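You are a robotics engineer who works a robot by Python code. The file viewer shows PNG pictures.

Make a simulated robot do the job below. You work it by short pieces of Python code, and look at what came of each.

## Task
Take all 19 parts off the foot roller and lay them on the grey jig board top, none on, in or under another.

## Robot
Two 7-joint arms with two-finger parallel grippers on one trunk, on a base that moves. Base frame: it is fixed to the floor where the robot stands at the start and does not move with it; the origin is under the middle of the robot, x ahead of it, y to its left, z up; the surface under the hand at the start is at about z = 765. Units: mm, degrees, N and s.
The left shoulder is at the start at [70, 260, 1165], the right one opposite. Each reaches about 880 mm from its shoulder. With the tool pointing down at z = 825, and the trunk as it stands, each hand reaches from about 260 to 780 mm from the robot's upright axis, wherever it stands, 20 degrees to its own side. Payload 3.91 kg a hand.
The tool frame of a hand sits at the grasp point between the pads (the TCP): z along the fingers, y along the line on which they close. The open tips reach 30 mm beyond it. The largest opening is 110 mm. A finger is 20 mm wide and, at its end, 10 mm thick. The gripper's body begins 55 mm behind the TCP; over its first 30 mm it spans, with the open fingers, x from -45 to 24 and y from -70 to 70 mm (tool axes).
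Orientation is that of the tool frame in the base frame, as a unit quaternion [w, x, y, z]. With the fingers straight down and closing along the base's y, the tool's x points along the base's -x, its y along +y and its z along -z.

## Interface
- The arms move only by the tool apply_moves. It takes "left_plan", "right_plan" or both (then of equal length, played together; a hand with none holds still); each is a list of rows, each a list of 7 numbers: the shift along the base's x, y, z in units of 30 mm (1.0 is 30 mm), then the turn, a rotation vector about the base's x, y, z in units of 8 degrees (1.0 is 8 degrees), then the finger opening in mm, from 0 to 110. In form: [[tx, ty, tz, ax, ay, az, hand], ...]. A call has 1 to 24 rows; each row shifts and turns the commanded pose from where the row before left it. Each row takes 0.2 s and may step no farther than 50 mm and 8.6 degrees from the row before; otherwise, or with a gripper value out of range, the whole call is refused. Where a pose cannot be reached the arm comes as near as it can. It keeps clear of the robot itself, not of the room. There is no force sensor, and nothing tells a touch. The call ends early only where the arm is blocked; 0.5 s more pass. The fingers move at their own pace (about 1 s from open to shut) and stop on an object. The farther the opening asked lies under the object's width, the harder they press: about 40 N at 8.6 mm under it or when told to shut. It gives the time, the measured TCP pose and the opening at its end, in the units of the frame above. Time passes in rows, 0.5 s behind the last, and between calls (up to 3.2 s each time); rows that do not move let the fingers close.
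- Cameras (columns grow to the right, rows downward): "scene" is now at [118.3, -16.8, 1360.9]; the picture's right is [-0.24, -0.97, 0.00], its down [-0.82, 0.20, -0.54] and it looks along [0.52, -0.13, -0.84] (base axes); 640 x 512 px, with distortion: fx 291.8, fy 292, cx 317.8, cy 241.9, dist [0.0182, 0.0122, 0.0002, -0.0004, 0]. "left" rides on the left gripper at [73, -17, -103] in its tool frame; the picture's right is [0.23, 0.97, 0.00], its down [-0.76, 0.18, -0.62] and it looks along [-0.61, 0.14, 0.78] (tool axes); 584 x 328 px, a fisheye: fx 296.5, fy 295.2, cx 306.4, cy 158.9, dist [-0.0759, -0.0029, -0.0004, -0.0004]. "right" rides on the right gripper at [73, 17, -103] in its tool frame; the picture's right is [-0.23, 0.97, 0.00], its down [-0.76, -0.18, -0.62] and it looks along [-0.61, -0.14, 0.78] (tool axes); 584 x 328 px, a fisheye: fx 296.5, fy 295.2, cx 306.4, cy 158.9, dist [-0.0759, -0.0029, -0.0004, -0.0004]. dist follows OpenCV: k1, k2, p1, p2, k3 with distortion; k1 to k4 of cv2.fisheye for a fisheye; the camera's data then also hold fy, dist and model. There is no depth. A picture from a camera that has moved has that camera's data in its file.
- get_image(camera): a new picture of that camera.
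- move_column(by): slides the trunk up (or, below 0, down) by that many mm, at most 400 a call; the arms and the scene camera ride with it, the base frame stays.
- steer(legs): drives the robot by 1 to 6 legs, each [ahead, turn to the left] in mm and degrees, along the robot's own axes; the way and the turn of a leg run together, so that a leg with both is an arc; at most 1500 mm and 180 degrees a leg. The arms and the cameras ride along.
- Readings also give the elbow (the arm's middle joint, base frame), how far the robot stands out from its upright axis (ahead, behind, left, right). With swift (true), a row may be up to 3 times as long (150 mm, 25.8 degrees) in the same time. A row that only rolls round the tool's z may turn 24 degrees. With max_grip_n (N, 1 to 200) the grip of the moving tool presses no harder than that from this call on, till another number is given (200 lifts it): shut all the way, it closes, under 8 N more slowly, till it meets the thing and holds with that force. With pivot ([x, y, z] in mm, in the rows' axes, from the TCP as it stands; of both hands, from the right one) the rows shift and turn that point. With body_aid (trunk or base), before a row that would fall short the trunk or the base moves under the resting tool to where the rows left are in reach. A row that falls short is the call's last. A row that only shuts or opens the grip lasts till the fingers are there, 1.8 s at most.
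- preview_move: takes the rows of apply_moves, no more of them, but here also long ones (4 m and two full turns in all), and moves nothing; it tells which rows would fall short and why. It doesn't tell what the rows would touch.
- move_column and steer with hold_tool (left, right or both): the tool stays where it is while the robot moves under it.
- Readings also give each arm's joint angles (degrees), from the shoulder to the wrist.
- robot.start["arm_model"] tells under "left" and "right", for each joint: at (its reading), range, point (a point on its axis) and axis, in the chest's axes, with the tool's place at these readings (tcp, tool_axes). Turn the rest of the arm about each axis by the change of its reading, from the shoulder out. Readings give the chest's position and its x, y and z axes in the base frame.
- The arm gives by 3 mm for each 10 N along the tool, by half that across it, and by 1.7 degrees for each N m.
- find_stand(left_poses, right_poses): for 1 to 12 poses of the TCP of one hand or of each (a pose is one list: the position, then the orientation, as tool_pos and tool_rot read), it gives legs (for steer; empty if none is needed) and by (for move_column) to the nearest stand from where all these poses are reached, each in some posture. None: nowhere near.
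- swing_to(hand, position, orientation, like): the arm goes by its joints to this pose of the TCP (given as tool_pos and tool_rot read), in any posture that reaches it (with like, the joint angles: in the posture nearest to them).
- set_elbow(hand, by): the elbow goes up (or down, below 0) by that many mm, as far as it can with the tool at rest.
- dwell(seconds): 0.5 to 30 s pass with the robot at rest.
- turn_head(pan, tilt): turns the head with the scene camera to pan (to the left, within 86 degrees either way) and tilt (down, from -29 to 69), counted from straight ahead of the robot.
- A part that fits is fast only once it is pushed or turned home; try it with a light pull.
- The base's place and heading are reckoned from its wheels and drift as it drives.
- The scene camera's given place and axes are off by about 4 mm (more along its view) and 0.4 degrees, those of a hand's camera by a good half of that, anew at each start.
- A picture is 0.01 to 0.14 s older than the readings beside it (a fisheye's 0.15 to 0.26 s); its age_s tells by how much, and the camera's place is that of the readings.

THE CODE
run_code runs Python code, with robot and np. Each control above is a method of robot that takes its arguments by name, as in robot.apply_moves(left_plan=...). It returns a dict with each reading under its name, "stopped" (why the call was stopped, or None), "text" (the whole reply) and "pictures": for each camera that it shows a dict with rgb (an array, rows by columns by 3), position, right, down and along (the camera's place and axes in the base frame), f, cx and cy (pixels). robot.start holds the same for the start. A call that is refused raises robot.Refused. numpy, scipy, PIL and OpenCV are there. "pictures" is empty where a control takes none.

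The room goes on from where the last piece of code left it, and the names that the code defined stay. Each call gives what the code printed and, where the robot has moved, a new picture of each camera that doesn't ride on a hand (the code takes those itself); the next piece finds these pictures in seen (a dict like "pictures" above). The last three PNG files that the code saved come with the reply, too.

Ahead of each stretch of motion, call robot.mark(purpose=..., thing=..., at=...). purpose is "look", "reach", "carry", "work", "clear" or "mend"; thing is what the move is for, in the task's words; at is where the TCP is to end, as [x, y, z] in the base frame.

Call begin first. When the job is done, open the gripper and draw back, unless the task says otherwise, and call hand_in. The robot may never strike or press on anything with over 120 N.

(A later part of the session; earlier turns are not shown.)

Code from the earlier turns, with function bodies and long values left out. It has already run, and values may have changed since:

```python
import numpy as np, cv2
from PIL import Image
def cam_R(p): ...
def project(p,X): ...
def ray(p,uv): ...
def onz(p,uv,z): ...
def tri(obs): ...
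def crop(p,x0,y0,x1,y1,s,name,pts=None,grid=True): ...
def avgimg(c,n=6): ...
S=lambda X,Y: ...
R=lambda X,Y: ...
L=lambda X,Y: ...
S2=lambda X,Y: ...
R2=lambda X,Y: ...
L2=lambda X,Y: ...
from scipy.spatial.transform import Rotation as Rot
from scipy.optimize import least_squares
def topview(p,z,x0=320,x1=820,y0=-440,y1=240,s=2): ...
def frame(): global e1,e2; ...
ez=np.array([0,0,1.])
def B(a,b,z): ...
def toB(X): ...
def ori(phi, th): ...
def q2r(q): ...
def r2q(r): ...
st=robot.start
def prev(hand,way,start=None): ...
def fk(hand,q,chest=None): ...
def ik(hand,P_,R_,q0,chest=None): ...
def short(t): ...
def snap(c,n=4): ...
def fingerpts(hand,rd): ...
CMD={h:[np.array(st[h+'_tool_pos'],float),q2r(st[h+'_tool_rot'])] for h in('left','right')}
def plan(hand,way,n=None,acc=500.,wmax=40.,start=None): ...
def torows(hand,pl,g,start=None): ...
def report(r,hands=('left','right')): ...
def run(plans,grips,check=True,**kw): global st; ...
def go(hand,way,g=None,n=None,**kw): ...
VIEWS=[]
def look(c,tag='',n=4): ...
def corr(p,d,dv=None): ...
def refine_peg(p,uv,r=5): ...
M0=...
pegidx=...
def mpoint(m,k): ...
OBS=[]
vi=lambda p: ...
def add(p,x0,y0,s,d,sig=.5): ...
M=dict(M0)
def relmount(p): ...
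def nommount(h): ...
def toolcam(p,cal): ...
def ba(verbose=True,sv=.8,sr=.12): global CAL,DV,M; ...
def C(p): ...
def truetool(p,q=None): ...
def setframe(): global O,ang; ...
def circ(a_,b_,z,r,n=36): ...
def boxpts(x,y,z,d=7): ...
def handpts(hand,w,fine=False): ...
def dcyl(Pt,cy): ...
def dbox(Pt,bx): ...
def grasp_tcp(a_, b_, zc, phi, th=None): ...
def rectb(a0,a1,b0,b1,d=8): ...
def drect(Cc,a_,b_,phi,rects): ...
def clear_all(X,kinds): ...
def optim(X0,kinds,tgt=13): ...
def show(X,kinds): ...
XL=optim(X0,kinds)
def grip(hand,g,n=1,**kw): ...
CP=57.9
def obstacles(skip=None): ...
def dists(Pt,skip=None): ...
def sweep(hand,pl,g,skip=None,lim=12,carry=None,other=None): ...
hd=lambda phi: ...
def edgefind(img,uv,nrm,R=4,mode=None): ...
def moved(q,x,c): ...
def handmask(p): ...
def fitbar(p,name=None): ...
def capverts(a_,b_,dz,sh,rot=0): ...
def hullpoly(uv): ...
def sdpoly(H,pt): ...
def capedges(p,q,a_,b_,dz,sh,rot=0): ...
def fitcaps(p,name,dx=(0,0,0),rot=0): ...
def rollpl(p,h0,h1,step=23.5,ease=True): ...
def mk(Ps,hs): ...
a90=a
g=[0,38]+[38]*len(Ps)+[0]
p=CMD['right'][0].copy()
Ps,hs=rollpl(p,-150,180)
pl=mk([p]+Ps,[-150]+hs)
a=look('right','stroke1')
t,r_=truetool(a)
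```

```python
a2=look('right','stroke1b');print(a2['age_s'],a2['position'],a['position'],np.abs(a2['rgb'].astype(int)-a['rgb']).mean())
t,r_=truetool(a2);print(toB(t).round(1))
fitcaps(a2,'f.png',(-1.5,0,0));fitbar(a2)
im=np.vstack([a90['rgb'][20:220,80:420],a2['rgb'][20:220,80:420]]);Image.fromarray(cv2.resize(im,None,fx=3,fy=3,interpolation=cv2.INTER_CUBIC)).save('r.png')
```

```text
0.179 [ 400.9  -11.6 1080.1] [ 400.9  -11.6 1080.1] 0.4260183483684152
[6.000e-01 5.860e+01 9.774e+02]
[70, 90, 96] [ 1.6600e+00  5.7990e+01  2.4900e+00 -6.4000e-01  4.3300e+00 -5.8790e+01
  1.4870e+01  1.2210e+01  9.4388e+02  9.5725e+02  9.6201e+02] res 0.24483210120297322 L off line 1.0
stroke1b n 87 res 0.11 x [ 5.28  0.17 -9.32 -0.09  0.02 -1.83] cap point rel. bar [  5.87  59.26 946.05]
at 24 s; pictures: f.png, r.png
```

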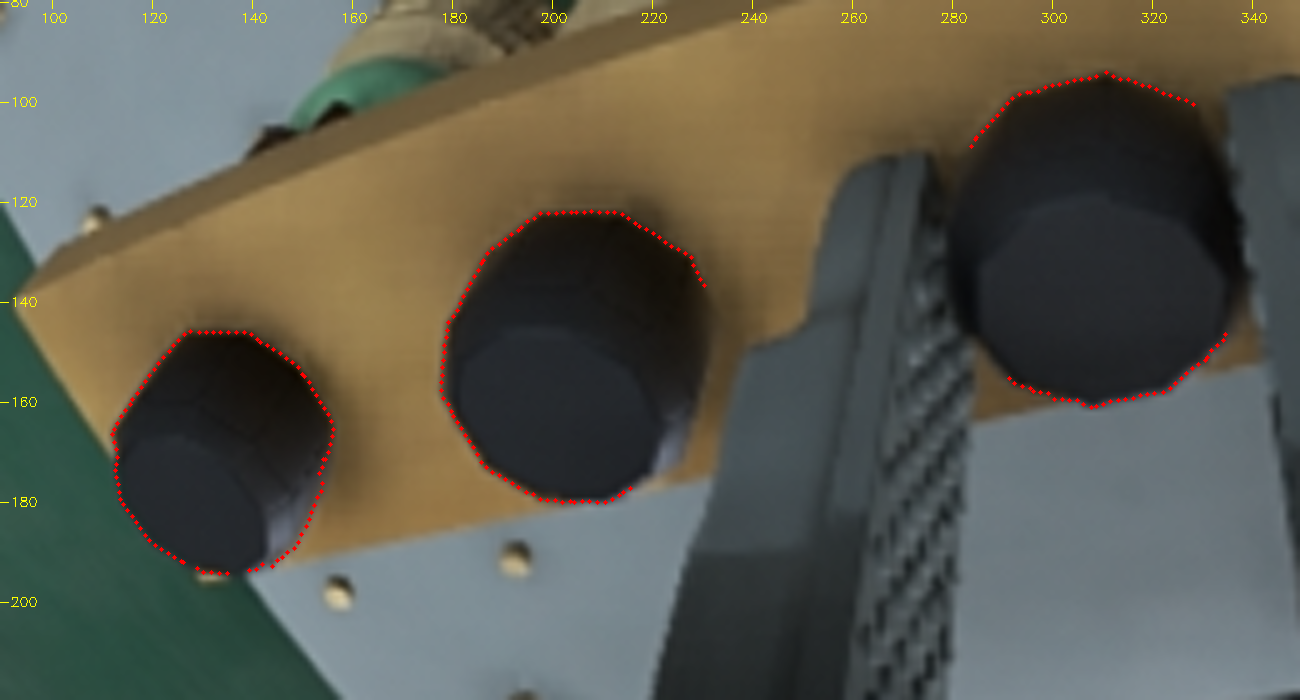

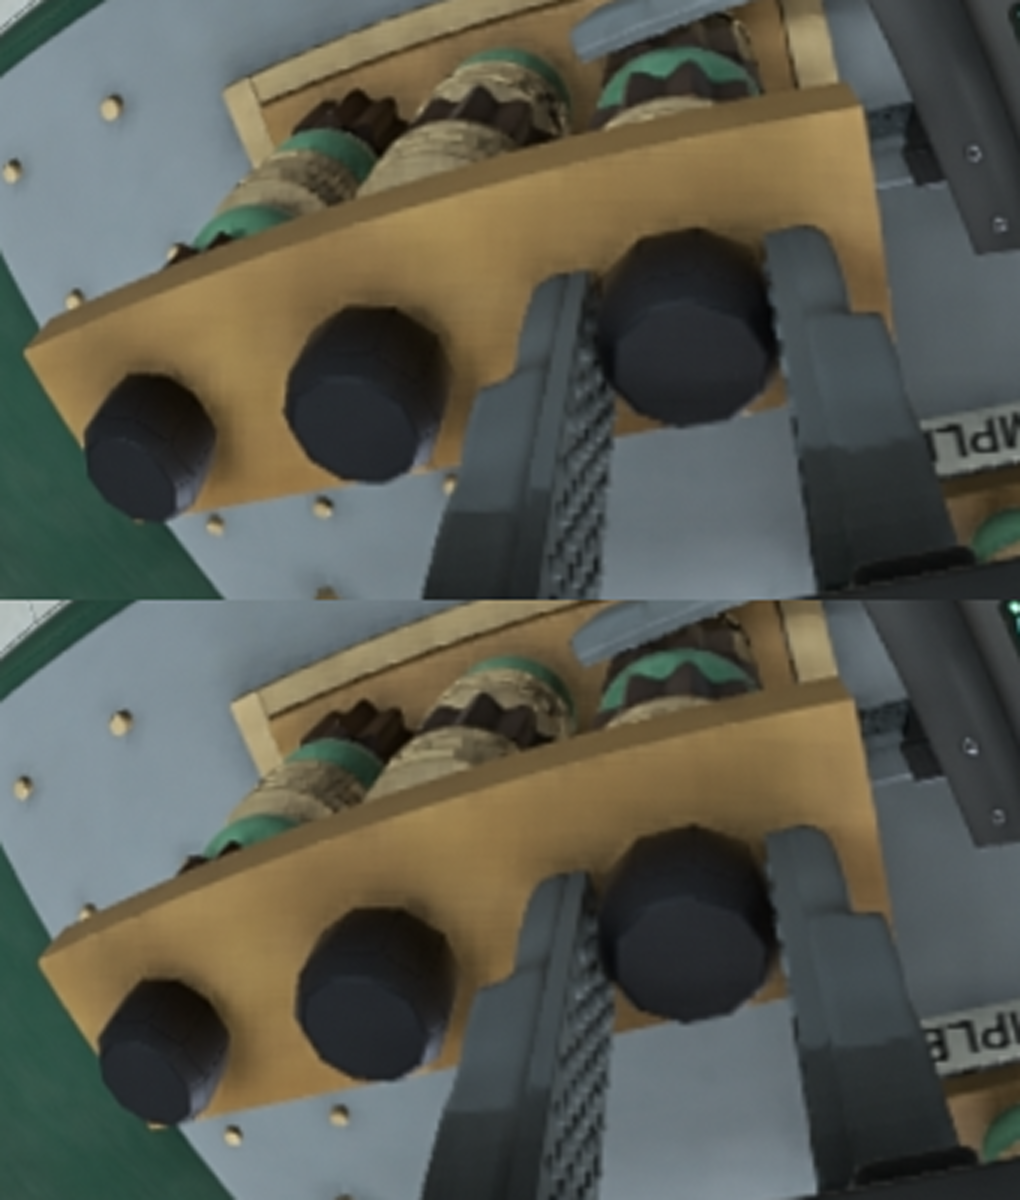

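```python
st=robot.dwell(seconds=0.5);report(st)
a2=look('right','stroke1c');print(a2['age_s'],a2['position'],np.abs(a2['rgb'].astype(int)-a['rgb']).mean())
t,r_=truetool(a2);print(toB(t).round(1))
fitcaps(a2,'f.png',(-1.5,0,0));fitbar(a2)
im=np.vstack([a90['rgb'][20:220,80:420],a2['rgb'][20:220,80:420]]);Image.fromarray(cv2.resize(im,None,fx=3,fy=3,interpolation=cv2.INTER_CUBIC)).save('r.png')
s=look('scene','stroke1');crop(C(s),255,170,375,240,10,'s.png')
```

```text
left B [ -3.5  69.1 840.6] err [-0.4 -0.3  3.9] [-0.84 -0.05 -0.13] w 44.7 q [  66.   32. -101.  108.   -7.   -6. -117.] elb [ 375.  431. 1023.]
right B [1.000e-01 5.820e+01 9.774e+02] err [ 0.8  1.2 -2.1] [0.12 0.22 0.01] w 27.8 q [ 129.   -3. -132.  106.  -38.   27. -158.] elb [ 375. -216. 1385.]
t 24.8 stopped None chest [0.5, -0.2, 1165.4]
0.19 [ 401.   -11.7 1080.2] 7.234141817017485
[7.000e-01 5.860e+01 9.775e+02]
[69, 95, 96] [ 1.7300e+00  5.8000e+01  6.8000e-01 -5.4000e-01  7.9000e-01 -5.8790e+01
  1.4910e+01  1.2280e+01  9.4407e+02  9.5733e+02  9.6201e+02] res 0.25382646537421616 L off line 1.15
stroke1c n 80 res 0.11 x [ 5.26  0.26 -9.33  0.01  0.04 -0.  ] cap point rel. bar [  5.9   59.35 946.13]
at 25 s; pictures: scene, f.png, r.png, s.png
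```

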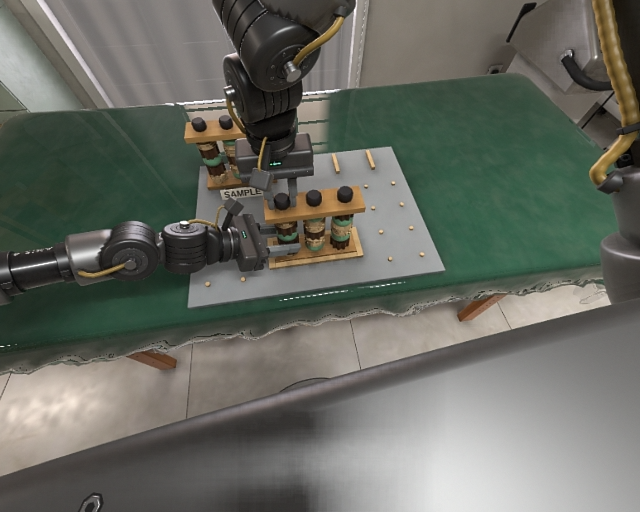

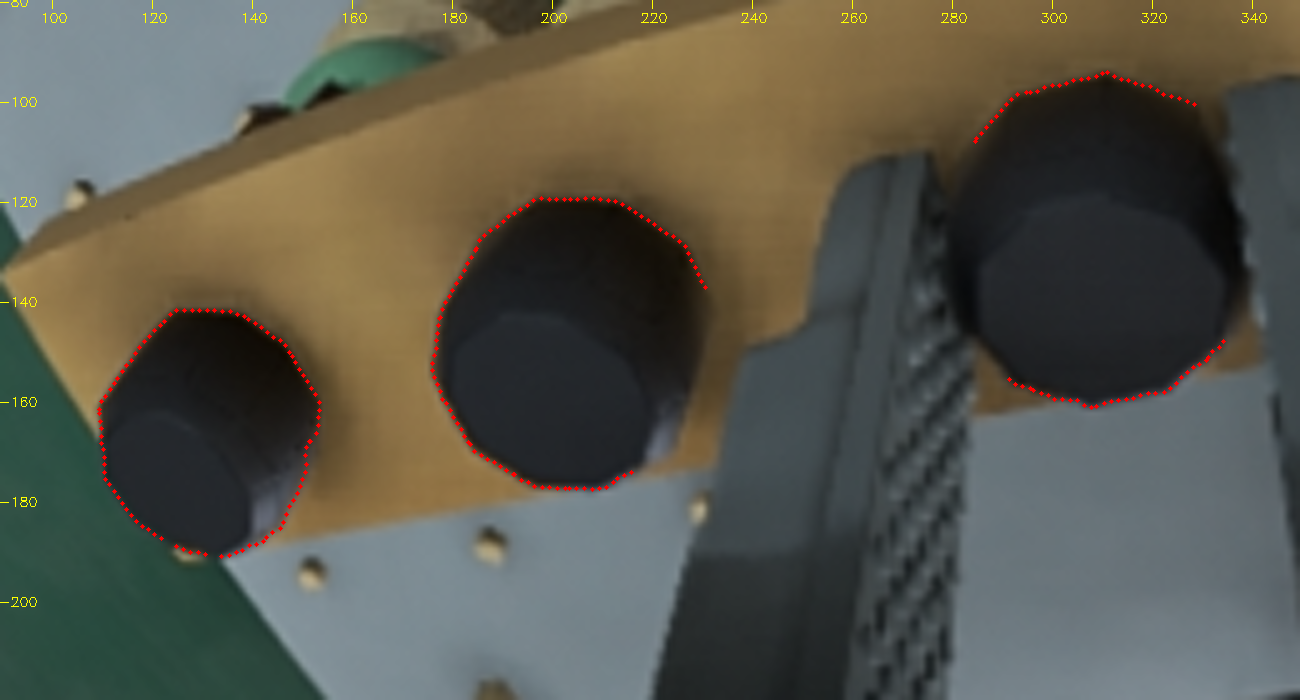

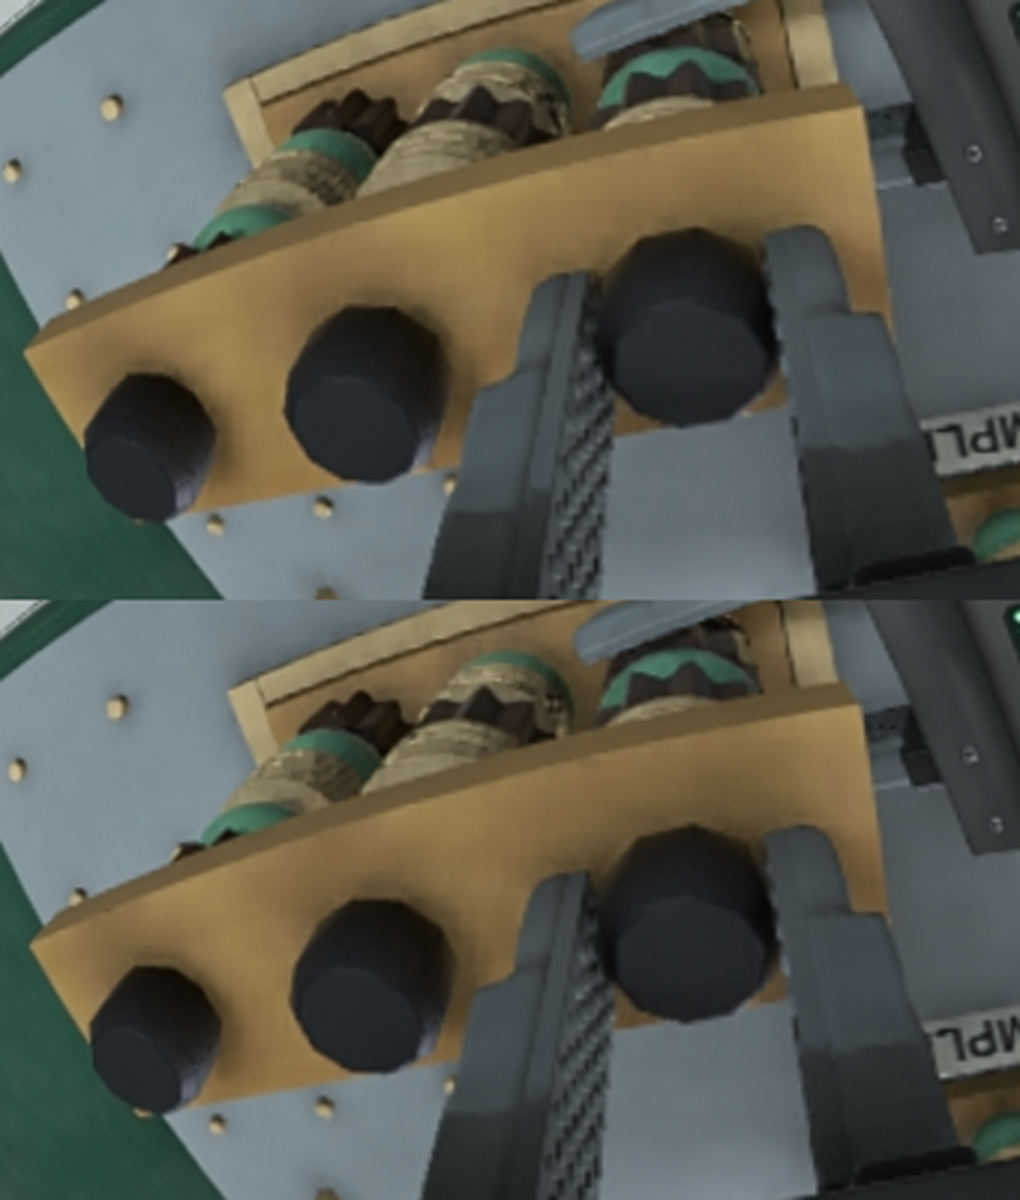

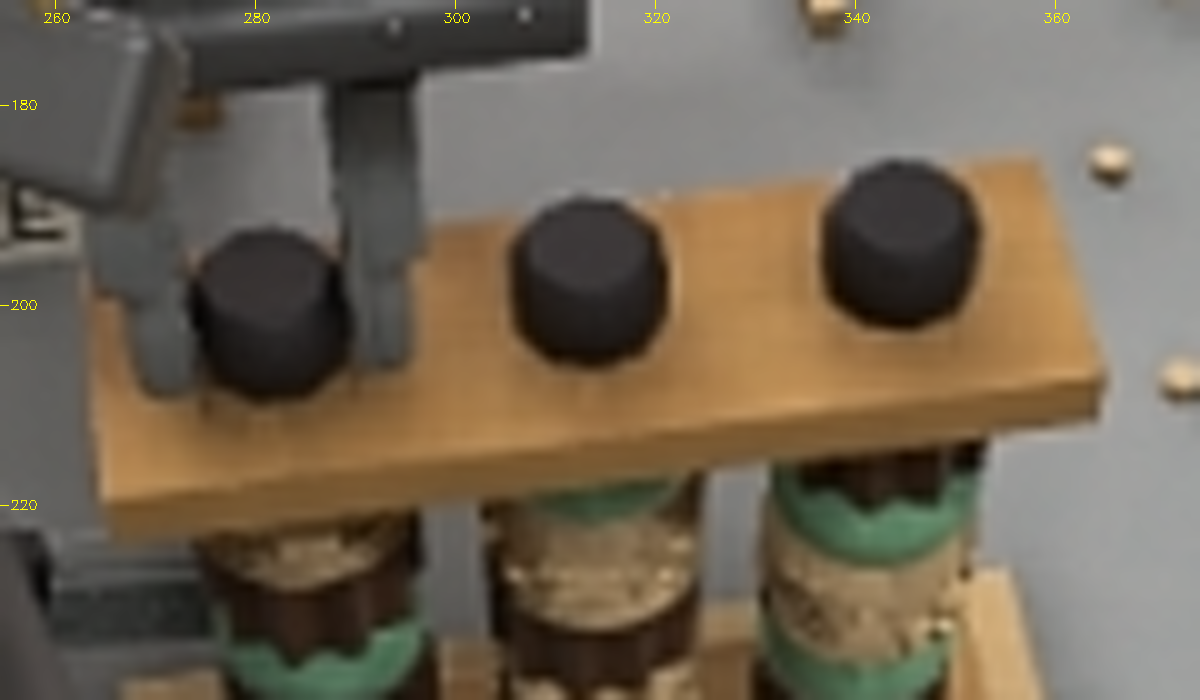

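```python
def windback(p,h_from=180,h_to=-150,ease=True):
    Ps,hs=rollpl(p,h_from,h_to)
    pl=mk([p,p]+Ps+[p],[h_from]*2+hs+[h_to]);g=[0,38]+[38]*len(Ps)+[0]
    return run({'right':pl},{'right':g},max_grip_n=30)
def stroke(p,h_from=-150,h_to=180):
    Ps,hs=rollpl(p,h_from,h_to)
    pl=mk([p]+Ps+[p],[h_from]+hs+[h_to])
    return run({'right':pl},{'right':0},max_grip_n=30)
p=CMD['right'][0].copy();p[2]=976.5
robot.mark(purpose='work',thing='left cap: unscrew it',at=[float(x) for x in p])
windback(p)
a=look('right','regrip2');print('true',toB(truetool(a)[0]).round(1))
stroke(p+6*ez)
a=look('right','stroke2');print('true',toB(truetool(a)[0]).round(1))
fitcaps(a,'f.png',(-1.5,0,0))
```

```text
right B [ -1.3  57.2 978. ] err [-0.7  0.3  1.5] [ 0.25 -0.06  0.13] w 28.7 q [ 112.    6. -105.  103.  -72.   18.  163.] elb [ 423. -266. 1299.]
t 30.1 stopped None chest [-1.9, 0.3, 1164.8]
true [5.00e-01 5.73e+01 9.78e+02]
right B [ -1.4  58.5 979.5] err [-0.7  1.6 -3. ] [ 0.11 -0.01  0.01] w 28.3 q [ 129.   -3. -131.  107.  -39.   26. -158.] elb [ 378. -220. 1386.]
t 33.9 stopped None chest [1.3, 0.2, 1166.1]
true [-1.000e-01  5.980e+01  9.793e+02]
[72, 88, 100] [  1.25  59.18   1.86   1.45   4.21 -56.49  14.88  12.82 944.74 957.77
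 962.  ] res 0.2647390525109732 L off line 1.75
at 34 s; pictures: scene, f.png
```

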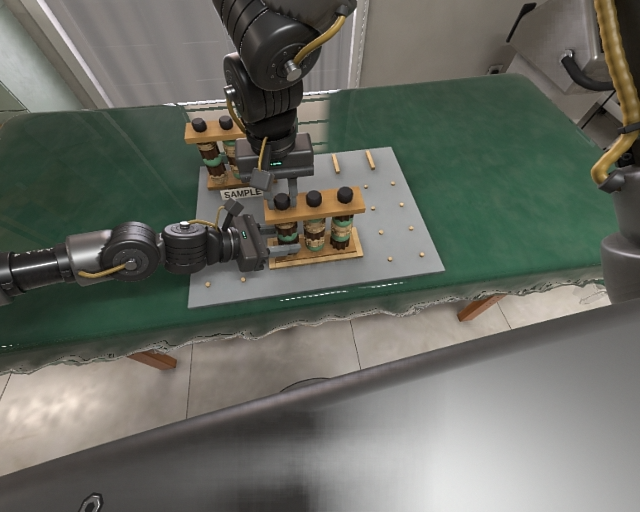

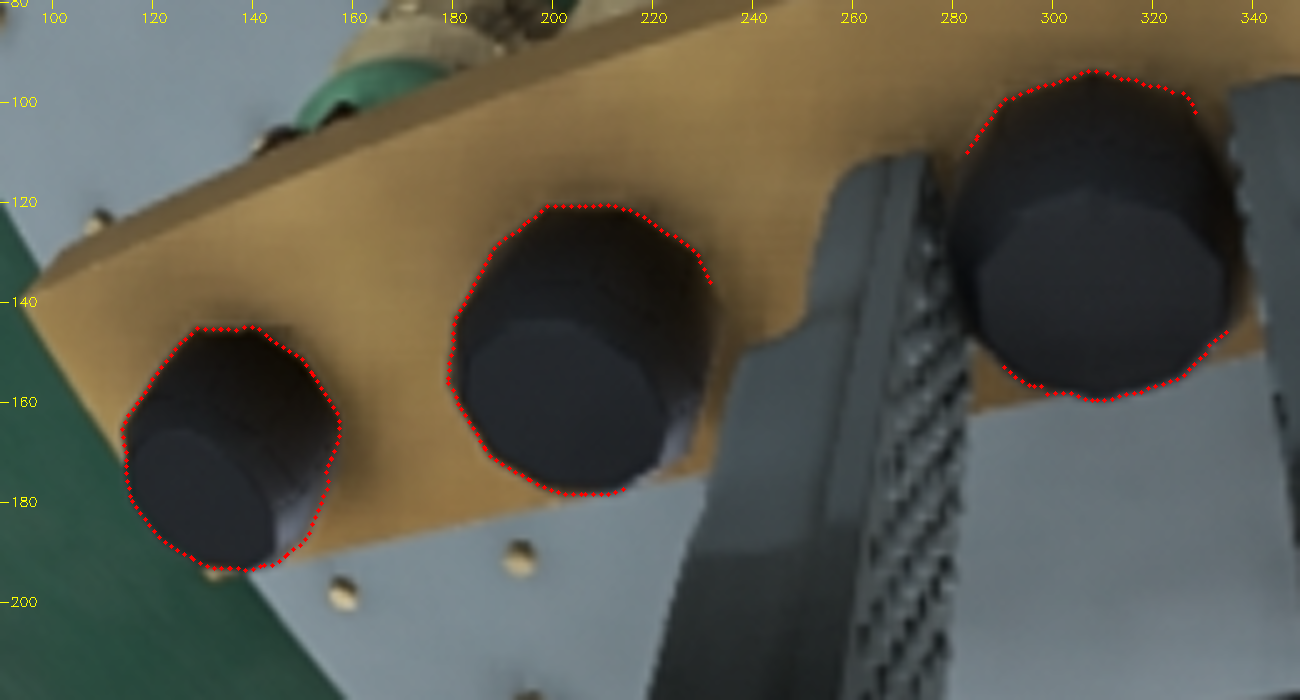

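```python
def lag(): 
    p=look('right','s',1);return (truetool(p)[0][2]+st['right_tool_pos'][2])/2-CMD['right'][0][2],p
p=CMD['right'][0].copy();zc=977.5
for k in range(2):
    p[2]=zc;robot.mark(purpose='work',thing='left cap: unscrew it',at=[float(x) for x in p])
    windback(p.copy());stroke(p+6.5*ez)
    l,a=lag();print('lag',round(l,1));fitcaps(a,'f.png',(-1.5,0,0));zc+=1.15
    if l>-1.5: break
```

```text
right B [ -1.7  57.6 977.3] err [-1.1  0.7 -0.2] [ 0.19 -0.31 -0.01] w 28.6 q [ 113.    5. -107.  104.  -70.   18.  164.] elb [ 424. -264. 1304.]
t 39.1 stopped None chest [-1.6, -0.0, 1166.4]
right B [ -1.3  57.4 979.1] err [-0.7  0.5 -4.9] [ 0.34 -0.13  0.01] w 28.5 q [ 129.   -2. -130.  107.  -40.   26. -158.] elb [ 380. -222. 1384.]
t 42.8 stopped None chest [-0.2, 0.0, 1165.9]
lag -5.2
[73, 86, 98] [ 1.4500e+00  5.6630e+01  8.4000e-01 -7.3000e-01  2.5000e+00 -5.8110e+01
  1.4770e+01  1.2810e+01  9.4480e+02  9.5788e+02  9.6200e+02] res 0.331933663680616 L off line 2.26
right B [ -2.   56.7 980. ] err [-1.4 -0.1  1.4] [-0.09 -0.14  0.13] w 28.9 q [ 113.    5. -106.  104.  -71.   19.  163.] elb [ 422. -264. 1306.]
t 47.9 stopped None chest [-2.0, -0.2, 1166.5]
right B [ -1.1  58.4 980.6] err [-0.4  1.5 -4.5] [0.24 0.22 0.01] w 28.9 q [ 130.   -3. -133.  107.  -37.   27. -157.] elb [ 376. -214. 1391.]
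t 51.7 stopped None chest [0.2, -0.5, 1165.7]
lag -4.3
[70, 85, 100] [ 2.9400e+00  5.7730e+01  2.0300e+00 -7.0000e-02  3.8000e+00 -5.8430e+01
  1.5050e+01  1.1630e+01  9.4368e+02  9.5804e+02  9.6200e+02] res 0.3828180756937079 L off line 2.69
at 52 s; pictures: scene, f.png
```

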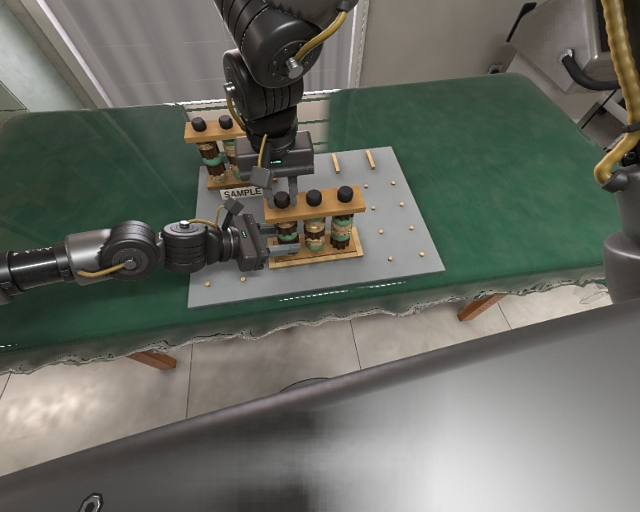

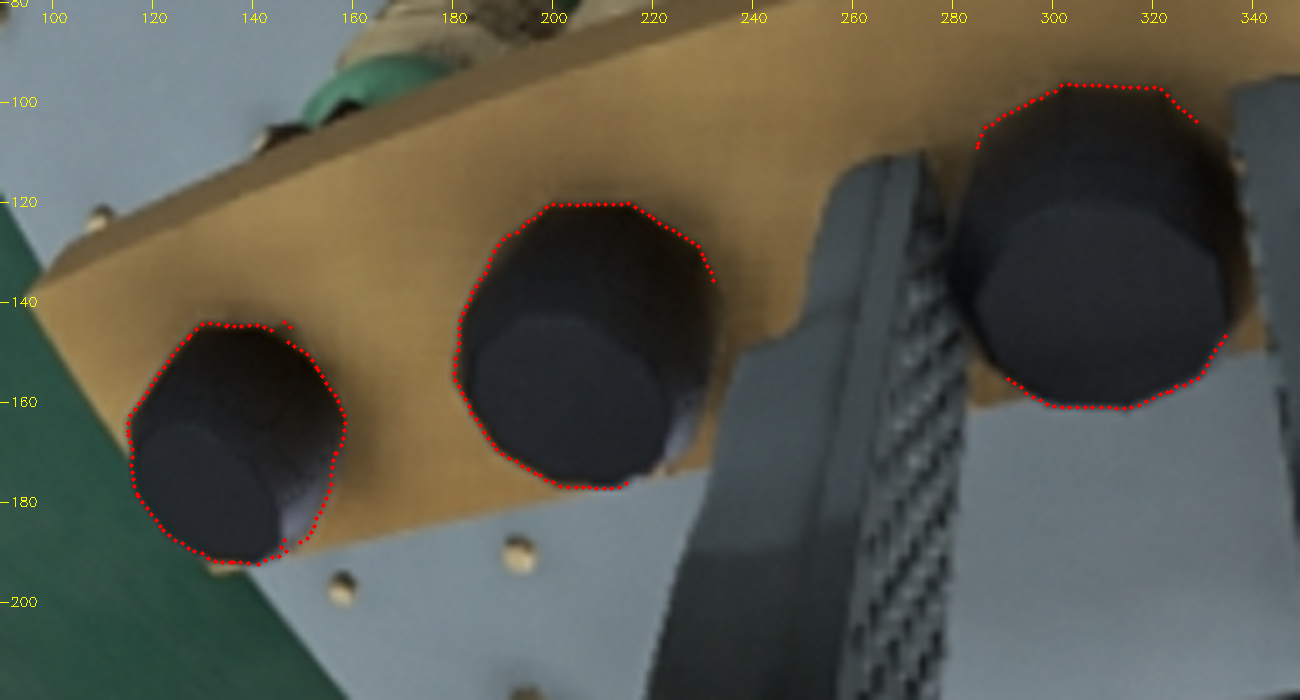

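```python
def rollpl(p,h0,h1,step=23.9):
    D=abs(h1-h0);n=int(np.ceil((D-14)/step));w=np.r_[[(D-14)/n]*n,11,3]
    return [p]*len(w),list(h0+np.sign(h1-h0)*np.cumsum(w))
def stroke(p,h_from=-150,h_to=180):
    Ps,hs=rollpl(p,h_from,h_to)
    pl=mk([p]+Ps,[h_from]+hs)
    return run({'right':pl},{'right':0},max_grip_n=30)
total=1410
for k in range(3):
    h0=-135 if k==0 else -150
    p[2]=zc;robot.mark(purpose='work',thing='left cap: unscrew it',at=[float(x) for x in p])
    windback(p.copy(),180,h0);stroke(p+5.5*ez,h0);total+=180-h0
    l,a=lag();print('total',total,'lag',round(l,1));fitcaps(a,'f.png',(-1.5,0,0));zc+=.95
    if l>-1.5: break
```

```text
right B [ -2.2  57.7 980.3] err [-1.5  0.9  0.5] [0.11 0.04 0.05] w 28.5 q [ 114.    5. -108.  104.  -69.   19.  149.] elb [ 420. -262. 1311.]
t 56.6 stopped None chest [-0.7, 1.0, 1165.9]
right B [ -2.5  57.4 985.5] err [-1.9  0.6  0.2] [ 0.34 -0.13 -0.1 ] w 28.4 q [ 130.   -3. -132.  107.  -38.   27. -158.] elb [ 373. -222. 1390.]
t 60.1 stopped None chest [-0.6, 0.6, 1164.8]
total 1725 lag -0.0
[46, 88, 97] [ 3.9900e+00  5.5920e+01  1.3000e-01 -1.1600e+00  2.1000e+00 -5.9330e+01
  1.4910e+01  1.1940e+01  9.4408e+02  9.5759e+02  9.6201e+02] res 0.2645099607023482 L off line 5.83
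at 60 s; pictures: scene, f.png
```

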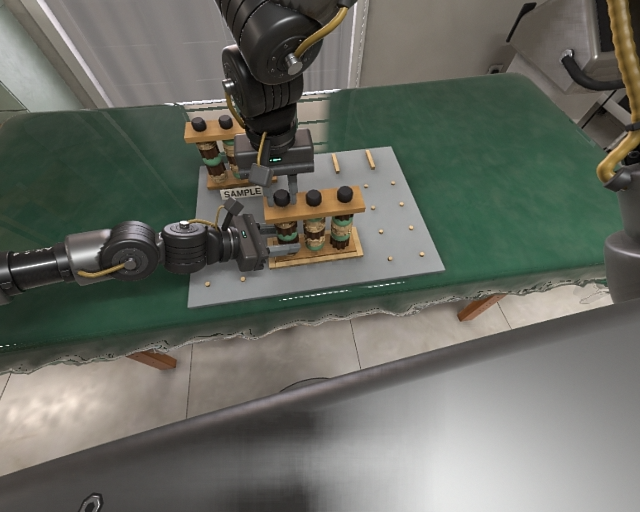

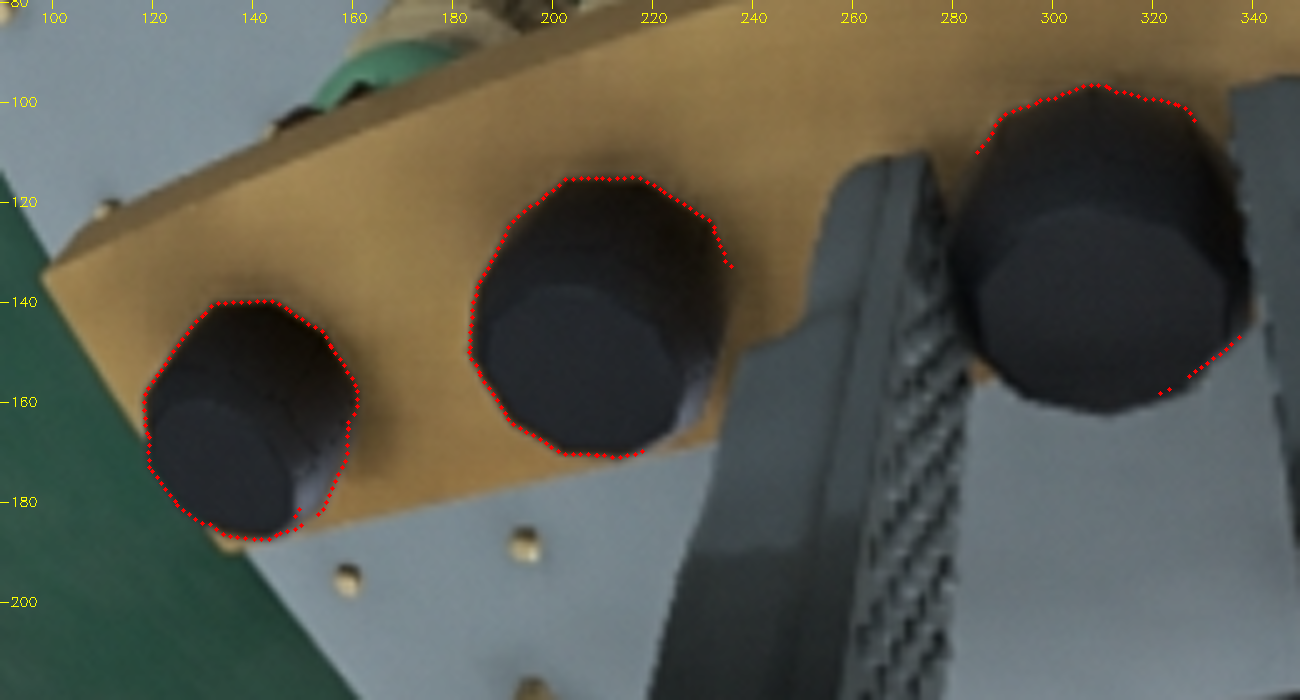

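```python
XL[0]=(204,-125,30);XL[1]=(204,-185,15);XL[2]=(204,-245,15)
def cylpts(r,z0,z1,c=(0,0)): return np.array([[c[0]+r*np.cos(t),c[1]+r*np.sin(t),z] for t in np.linspace(0,6.28,24) for z in np.linspace(z0,z1,5)])
AXTOP=962
p=CMD['right'][0]
way=[(p+32*ez,ori(176,0),90,12),(B(130,-75,1005),ori(105,0),200,70),(B(204,-125,870),ori(40,0),200,30),(B(204,-125,815),ori(30,0),120,0)]
pl=plan('right',way,wmax=42.5);sweep('right',pl,28,carry=cylpts(15,11,33))
robot.mark(purpose='carry',thing='left cap',at=[float(x) for x in B(204,-125,805)])
run({'right':pl},{'right':0},max_grip_n=30)
a=look('right','cap1 above board');print('true',toB(truetool(a)[0]).round(1))
crop(C(a),0,0,584,328,2,'r.png',[mpoint(M,k) for k in pegidx]+[B(233,b_,z) for b_ in(-101,-203) for z in(773,783)])
```

```text
right 22 rows; near: {('fing', 'axleL'): (7.1, 0), ('fing', 'otherhand'): (32.4, 0), ('load', 'axleL'): (7.9, 0), ('load', 'otherhand'): (48.7, 0), ('fing', 'board'): (11.5, 21), ('load', 'board'): (8.5, 21)}
right B [ 204.4 -124.5  815.2] err [0.4 0.5 0.2] [-0.17 -0.27  0.13] w 28.4 q [  93.   13. -125.   55.  -62.   21.  -68.] elb [ 448. -322. 1166.]
t 65.1 stopped None chest [-0.5, 0.5, 1166.2]
true [ 204.9 -125.8  814.5]
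at 65 s; pictures: scene, r.png
```

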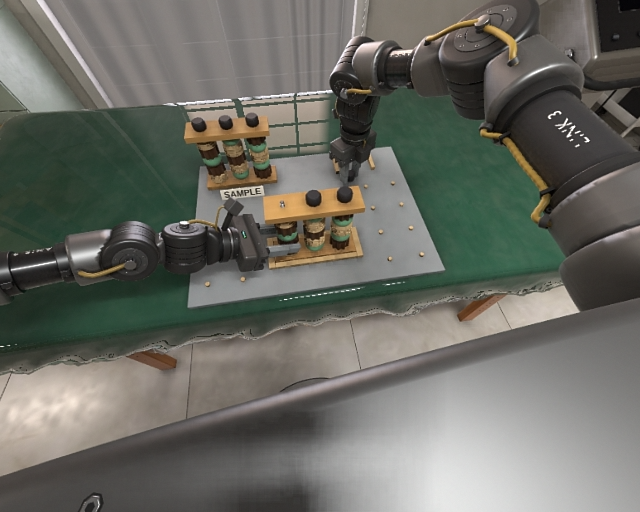

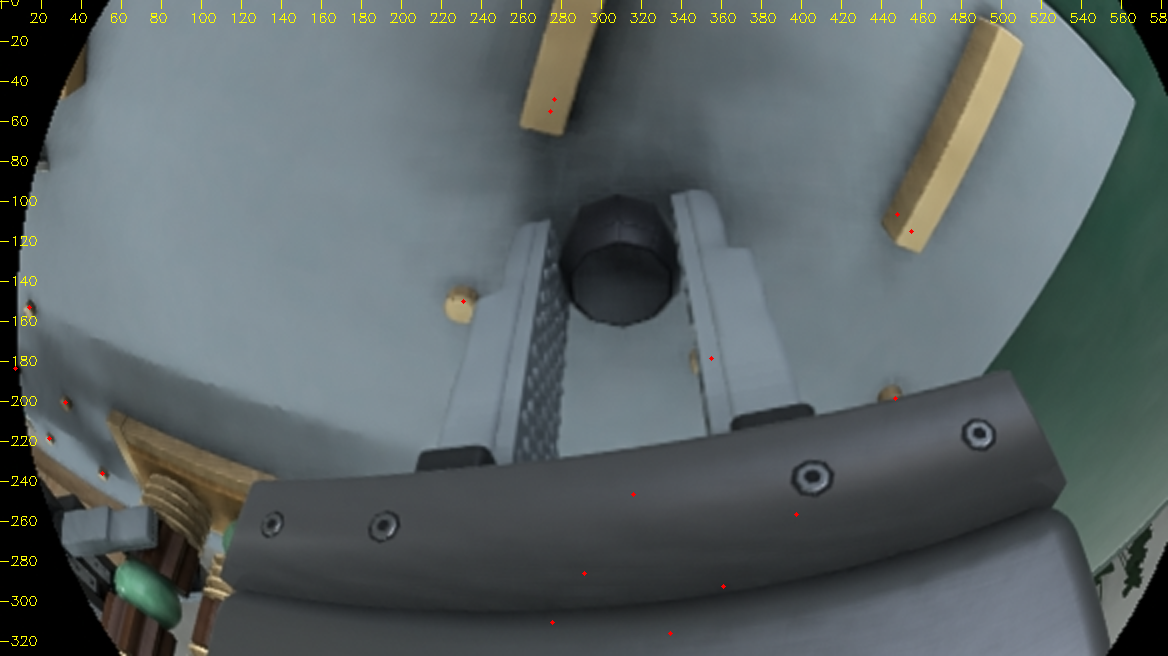

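```python
crop(a,425,0,584,135,7,'r.png');crop(VIEWS[3],430,90,530,190,10,'r2.png');crop(a,200,30,320,180,7,'r3.png')
```

```text
at 65 s; pictures: r.png, r2.png, r3.png
```

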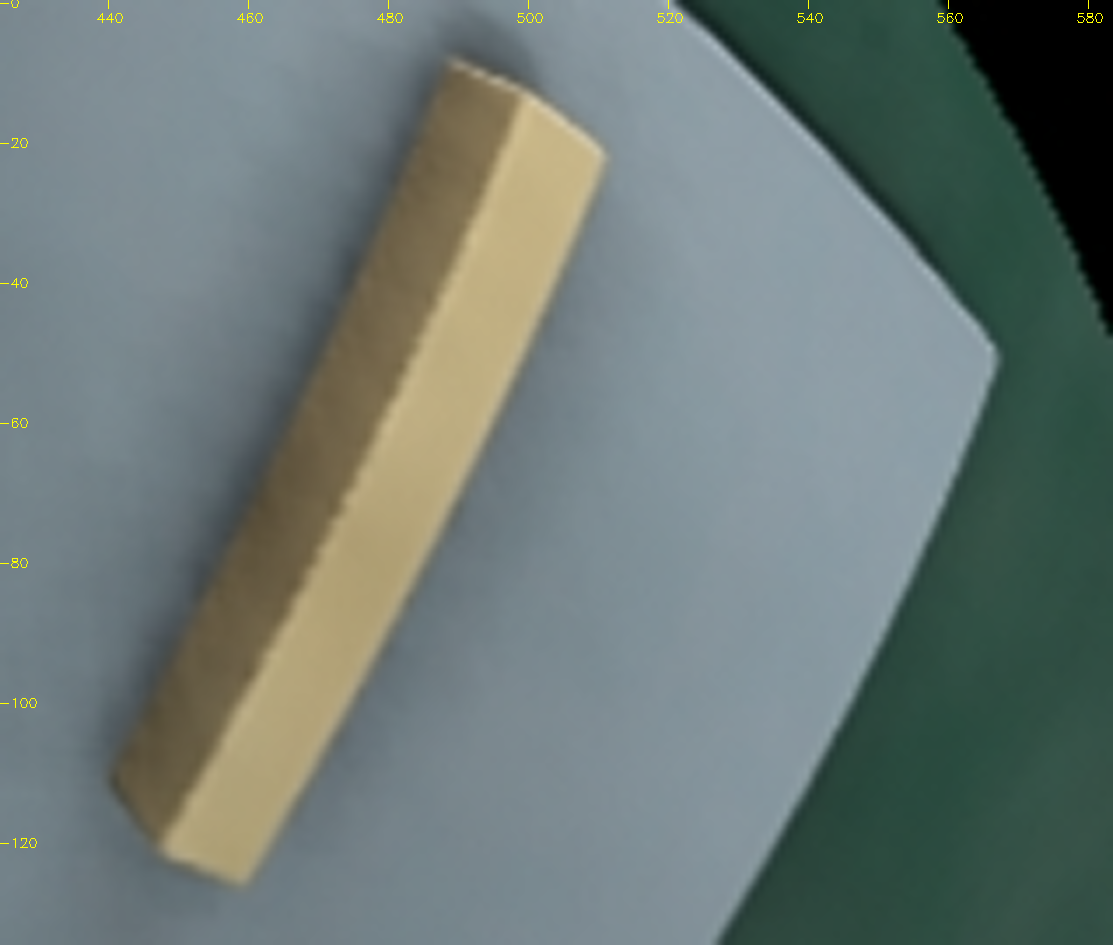

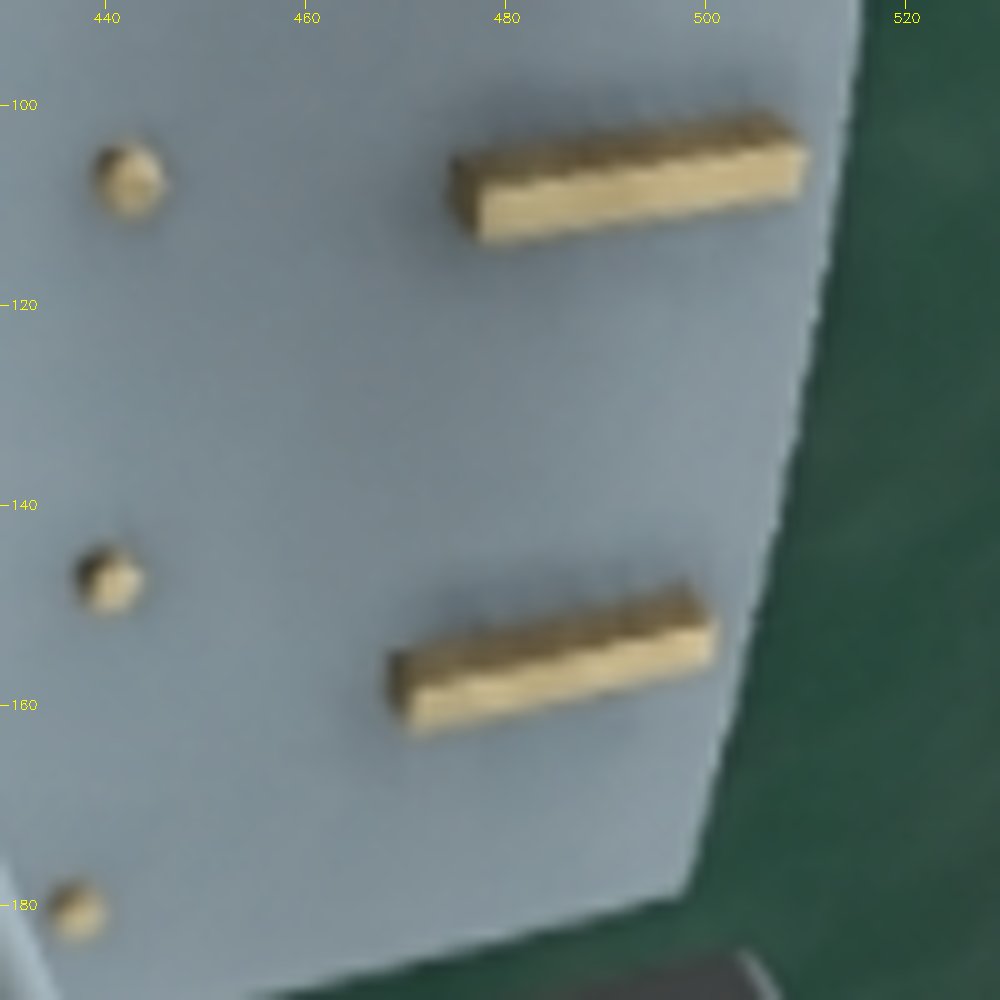

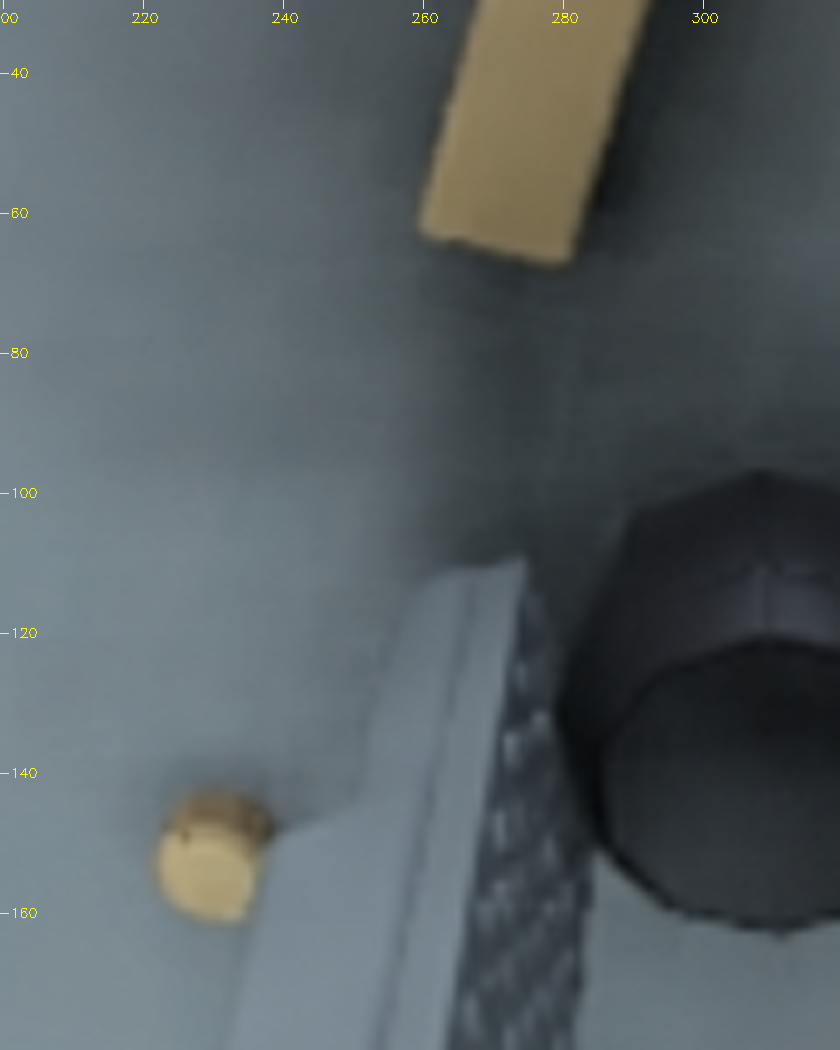

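```python
_mp=mpoint
def mpoint(m,k):
    if k[0]=='R' and k[1] in '12':
        l=(m['ra0'] if k[2]=='n' else m['ra1'],m['rb'+k[1]]+(1 if k[3]=='l' else -1)*m['rw'],m['rz'] if k[4]=='t' else m['zb'])
        t=np.radians(m['ang']);c_,s_=np.cos(t),np.sin(t)
        return np.array([m['ox']+c_*l[0]-s_*l[1],m['oy']+s_*l[0]+c_*l[1],l[2]])
    return _mp(m,k)
for k,v in dict(ra0=227,ra1=303,rb1=-101,rb2=-203,rw=5,rz=785).items(): M0[k]=M[k]=v
add(a,425,0,7,{'R2nlb':(110,780),'R2nlt':(162,850),'R2nrt':(246,886),'R2flb':(450,57),'R2flt':(525,95),'R2frt':(608,153),'b_fr':(1000,355)})
add(a,200,30,7,{'R1nlt':(418,234),'R1nrt':(571,267)});OBS.append((vi(a),'q9',np.array([200+207/7-.5,30+872/7-.5]),.5))
add(VIEWS[3],430,90,10,{'R1nlb':(450,158),'R1nlt':(480,190),'R1nrt':(480,247),'R1flt':(808,143),'R1frt':(803,197),'R1flb':(775,110),'R2nlb':(388,655),'R2nlt':(412,688),'R2nrt':(411,738),'R2flt':(716,620),'R2frt':(712,665),'R2flb':(690,585),'b_fr':(686,893)})
def autopegs(p,keys=None,r=5):
    q=C(p);m=handmask(p) if p['cam']!='scene' else np.zeros(p['rgb'].shape[:2]);got=[]
    for k in keys or pegidx:
        uv=project(q,mpoint(M,k))[0]
        if not(30<uv[0]<554 and 8<uv[1]<320) or m[int(uv[1]),int(uv[0])]: continue
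        u2=refine_peg(p,uv,r)
        if u2 is not None and np.linalg.norm(u2-uv)<3: OBS.append((vi(p),k,u2,.6));got.append(k)
    print(p['tag'],got)
autopegs(a,['p4','p6','p2'],3)
autopegs(a2,['q1','q2','q7','q8'])
# corners in the settled view beside the cap (lower half of the earlier 3x strip)
add(a2,80,20-200,3,{'bar_nl':(862,705),'bar_nr':(30,945),'fr_nr':(228,688),'in_nr':(266,706),'capM':(357,1018),'capR':(137,1063)},.7)
ba();setframe()
for i in DV: print(i,VIEWS[i]['tag'],(DV[i][:3]@cam_R(VIEWS[i])).round(1),DV[i][3:].round(2))
print(toB(truetool(a)[0]))
```

```text
cap1 above board ['p4', 'p2']
stroke1c ['q1', 'q2', 'q7', 'q8']
rms 0.6137626518618252
{'ox': (465.86, 0.54), 'oy': (-92.48, 0.55), 'ang': (-5.17, 0.11), 'zb': (777.82, 1.14), 'zp': (782.9, 1.03), 'pa': (-54.61, 0.38), 'pp': (75.07, 0.17), 'pbl': (164.94, 0.44), 'pbr': (-165.14, 0.44), 'nl': (106.08, 0.36), 'nw': (40.1, 0.34), 'nz': (787.77, 1.19), 'il': (91.91, 0.37), 'iw': (27.72, 0.33), 'bl': (91.96, 0.29), 'bw': (28.01, 0.17), 'bz': (942.25, 1.02), 'bt': (13.76, 0.87), 'ba': (0.17, 0.38), 'bb': (-0.12, 0.33), 'bang': (-0.11, 0.11), 'cp': (57.7, 0.34), 'cz': (962.3, 1.03), 'ca': (0.06, 0.4), 'cb': (-0.22, 0.38), 'an': (-99.85, 0.64), 'af': (318.81, 0.96), 'bL': (278.77, 0.78), 'bR': (-278.96, 0.87), 'fz': (29.71, 0.66), 'fx': (9.66, 0.13), 'fo': (0.65, 0.23), 'ra0': (230.24, 0.64), 'ra1': (299.83, 0.83), 'rb1': (-100.92, 0.45), 'rb2': (-201.1, 0.68), 'rw': (4.88, 0.12), 'rz': (788.79, 1.11)}
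scene [-1.87  1.78  2.68  0.2   0.12  0.23] [1.34 1.49 1.4  0.13 0.11 0.1 ]
left [ 2.6   1.28 -2.32 -0.31 -0.21  0.  ] [0.42 0.63 0.96 0.15 0.14 0.11]
right [-1.36 -4.79  2.53 -0.15  0.06  0.08] [0.3  0.52 0.89 0.1  0.1  0.1 ]
[(1, 'bar_nl', array([-1.2,  0.7])), (3, 'F++', array([0.2, 1.4])), (3, 'F--', array([-0.2, -1.5])), (4, 'F+-', array([-0.4,  1.2])), (21, 'bar_nr', array([-0.3, -1.3])), (21, 'fr_nr', array([-0.5,  1.1])), (21, 'capR', array([-0.2,  1.2]))]
1 start [ 0.6 -0.8  1. ] [-0.03 -0.07 -0.02]
2 start [0.5 0.7 0.2] [0.01 0.07 0.01]
3 hover [-0.1  0.1 -0.3] [-0.02  0.05 -0.09]
4 wait [-0.1  0.  -0.3] [-0.04 -0.01  0.04]
21 stroke1c [-0.8 -0.1 -0.2] [-0.02 -0.03 -0.13]
28 cap1 above board [ 0.1 -0.1 -0.2] [ 0.02 -0.03  0.09]
[ 205.00125093 -126.45768036  814.31158731]
at 65 s; pictures: none, as the robot has not moved
```

```python
ZB=777.3;Z0=788;CP=57.8;AXB={'L':CP,'M':0,'R':-CP};PEGS=[list(toB(mpoint(M,k))[:2])+[5.5,783] for k in pegidx]
p=CMD['right'][0].copy();p[2]=807.5
robot.mark(purpose='carry',thing='left cap',at=[float(x) for x in p])
go('right',[(p,CMD['right'][1],20,0)],g=0,max_grip_n=30)
a=look('right','cap1 down');print('true',toB(truetool(a)[0]).round(1))
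crop(C(a),200,30,420,200,5,'r.png',[mpoint(M,k) for k in('q9','R1nlt','R1nrt')])
s=look('scene','stud');crop(C(s),255,170,375,240,10,'s.png',[B(0,CP,z) for z in(942,952,962)])
```

```text
right B [ 203.  -124.5  811.3] err [-0.9  1.2  3.8] [-0.2  -0.16  0.24] w 28.4 q [  92.   12. -125.   54.  -62.   21.  -68.] elb [ 445. -316. 1162.]
t 65.9 stopped None chest [-0.8, 0.8, 1166.3]
true [ 204.8 -124.5  810.5]
at 66 s; pictures: scene, r.png, s.png
```

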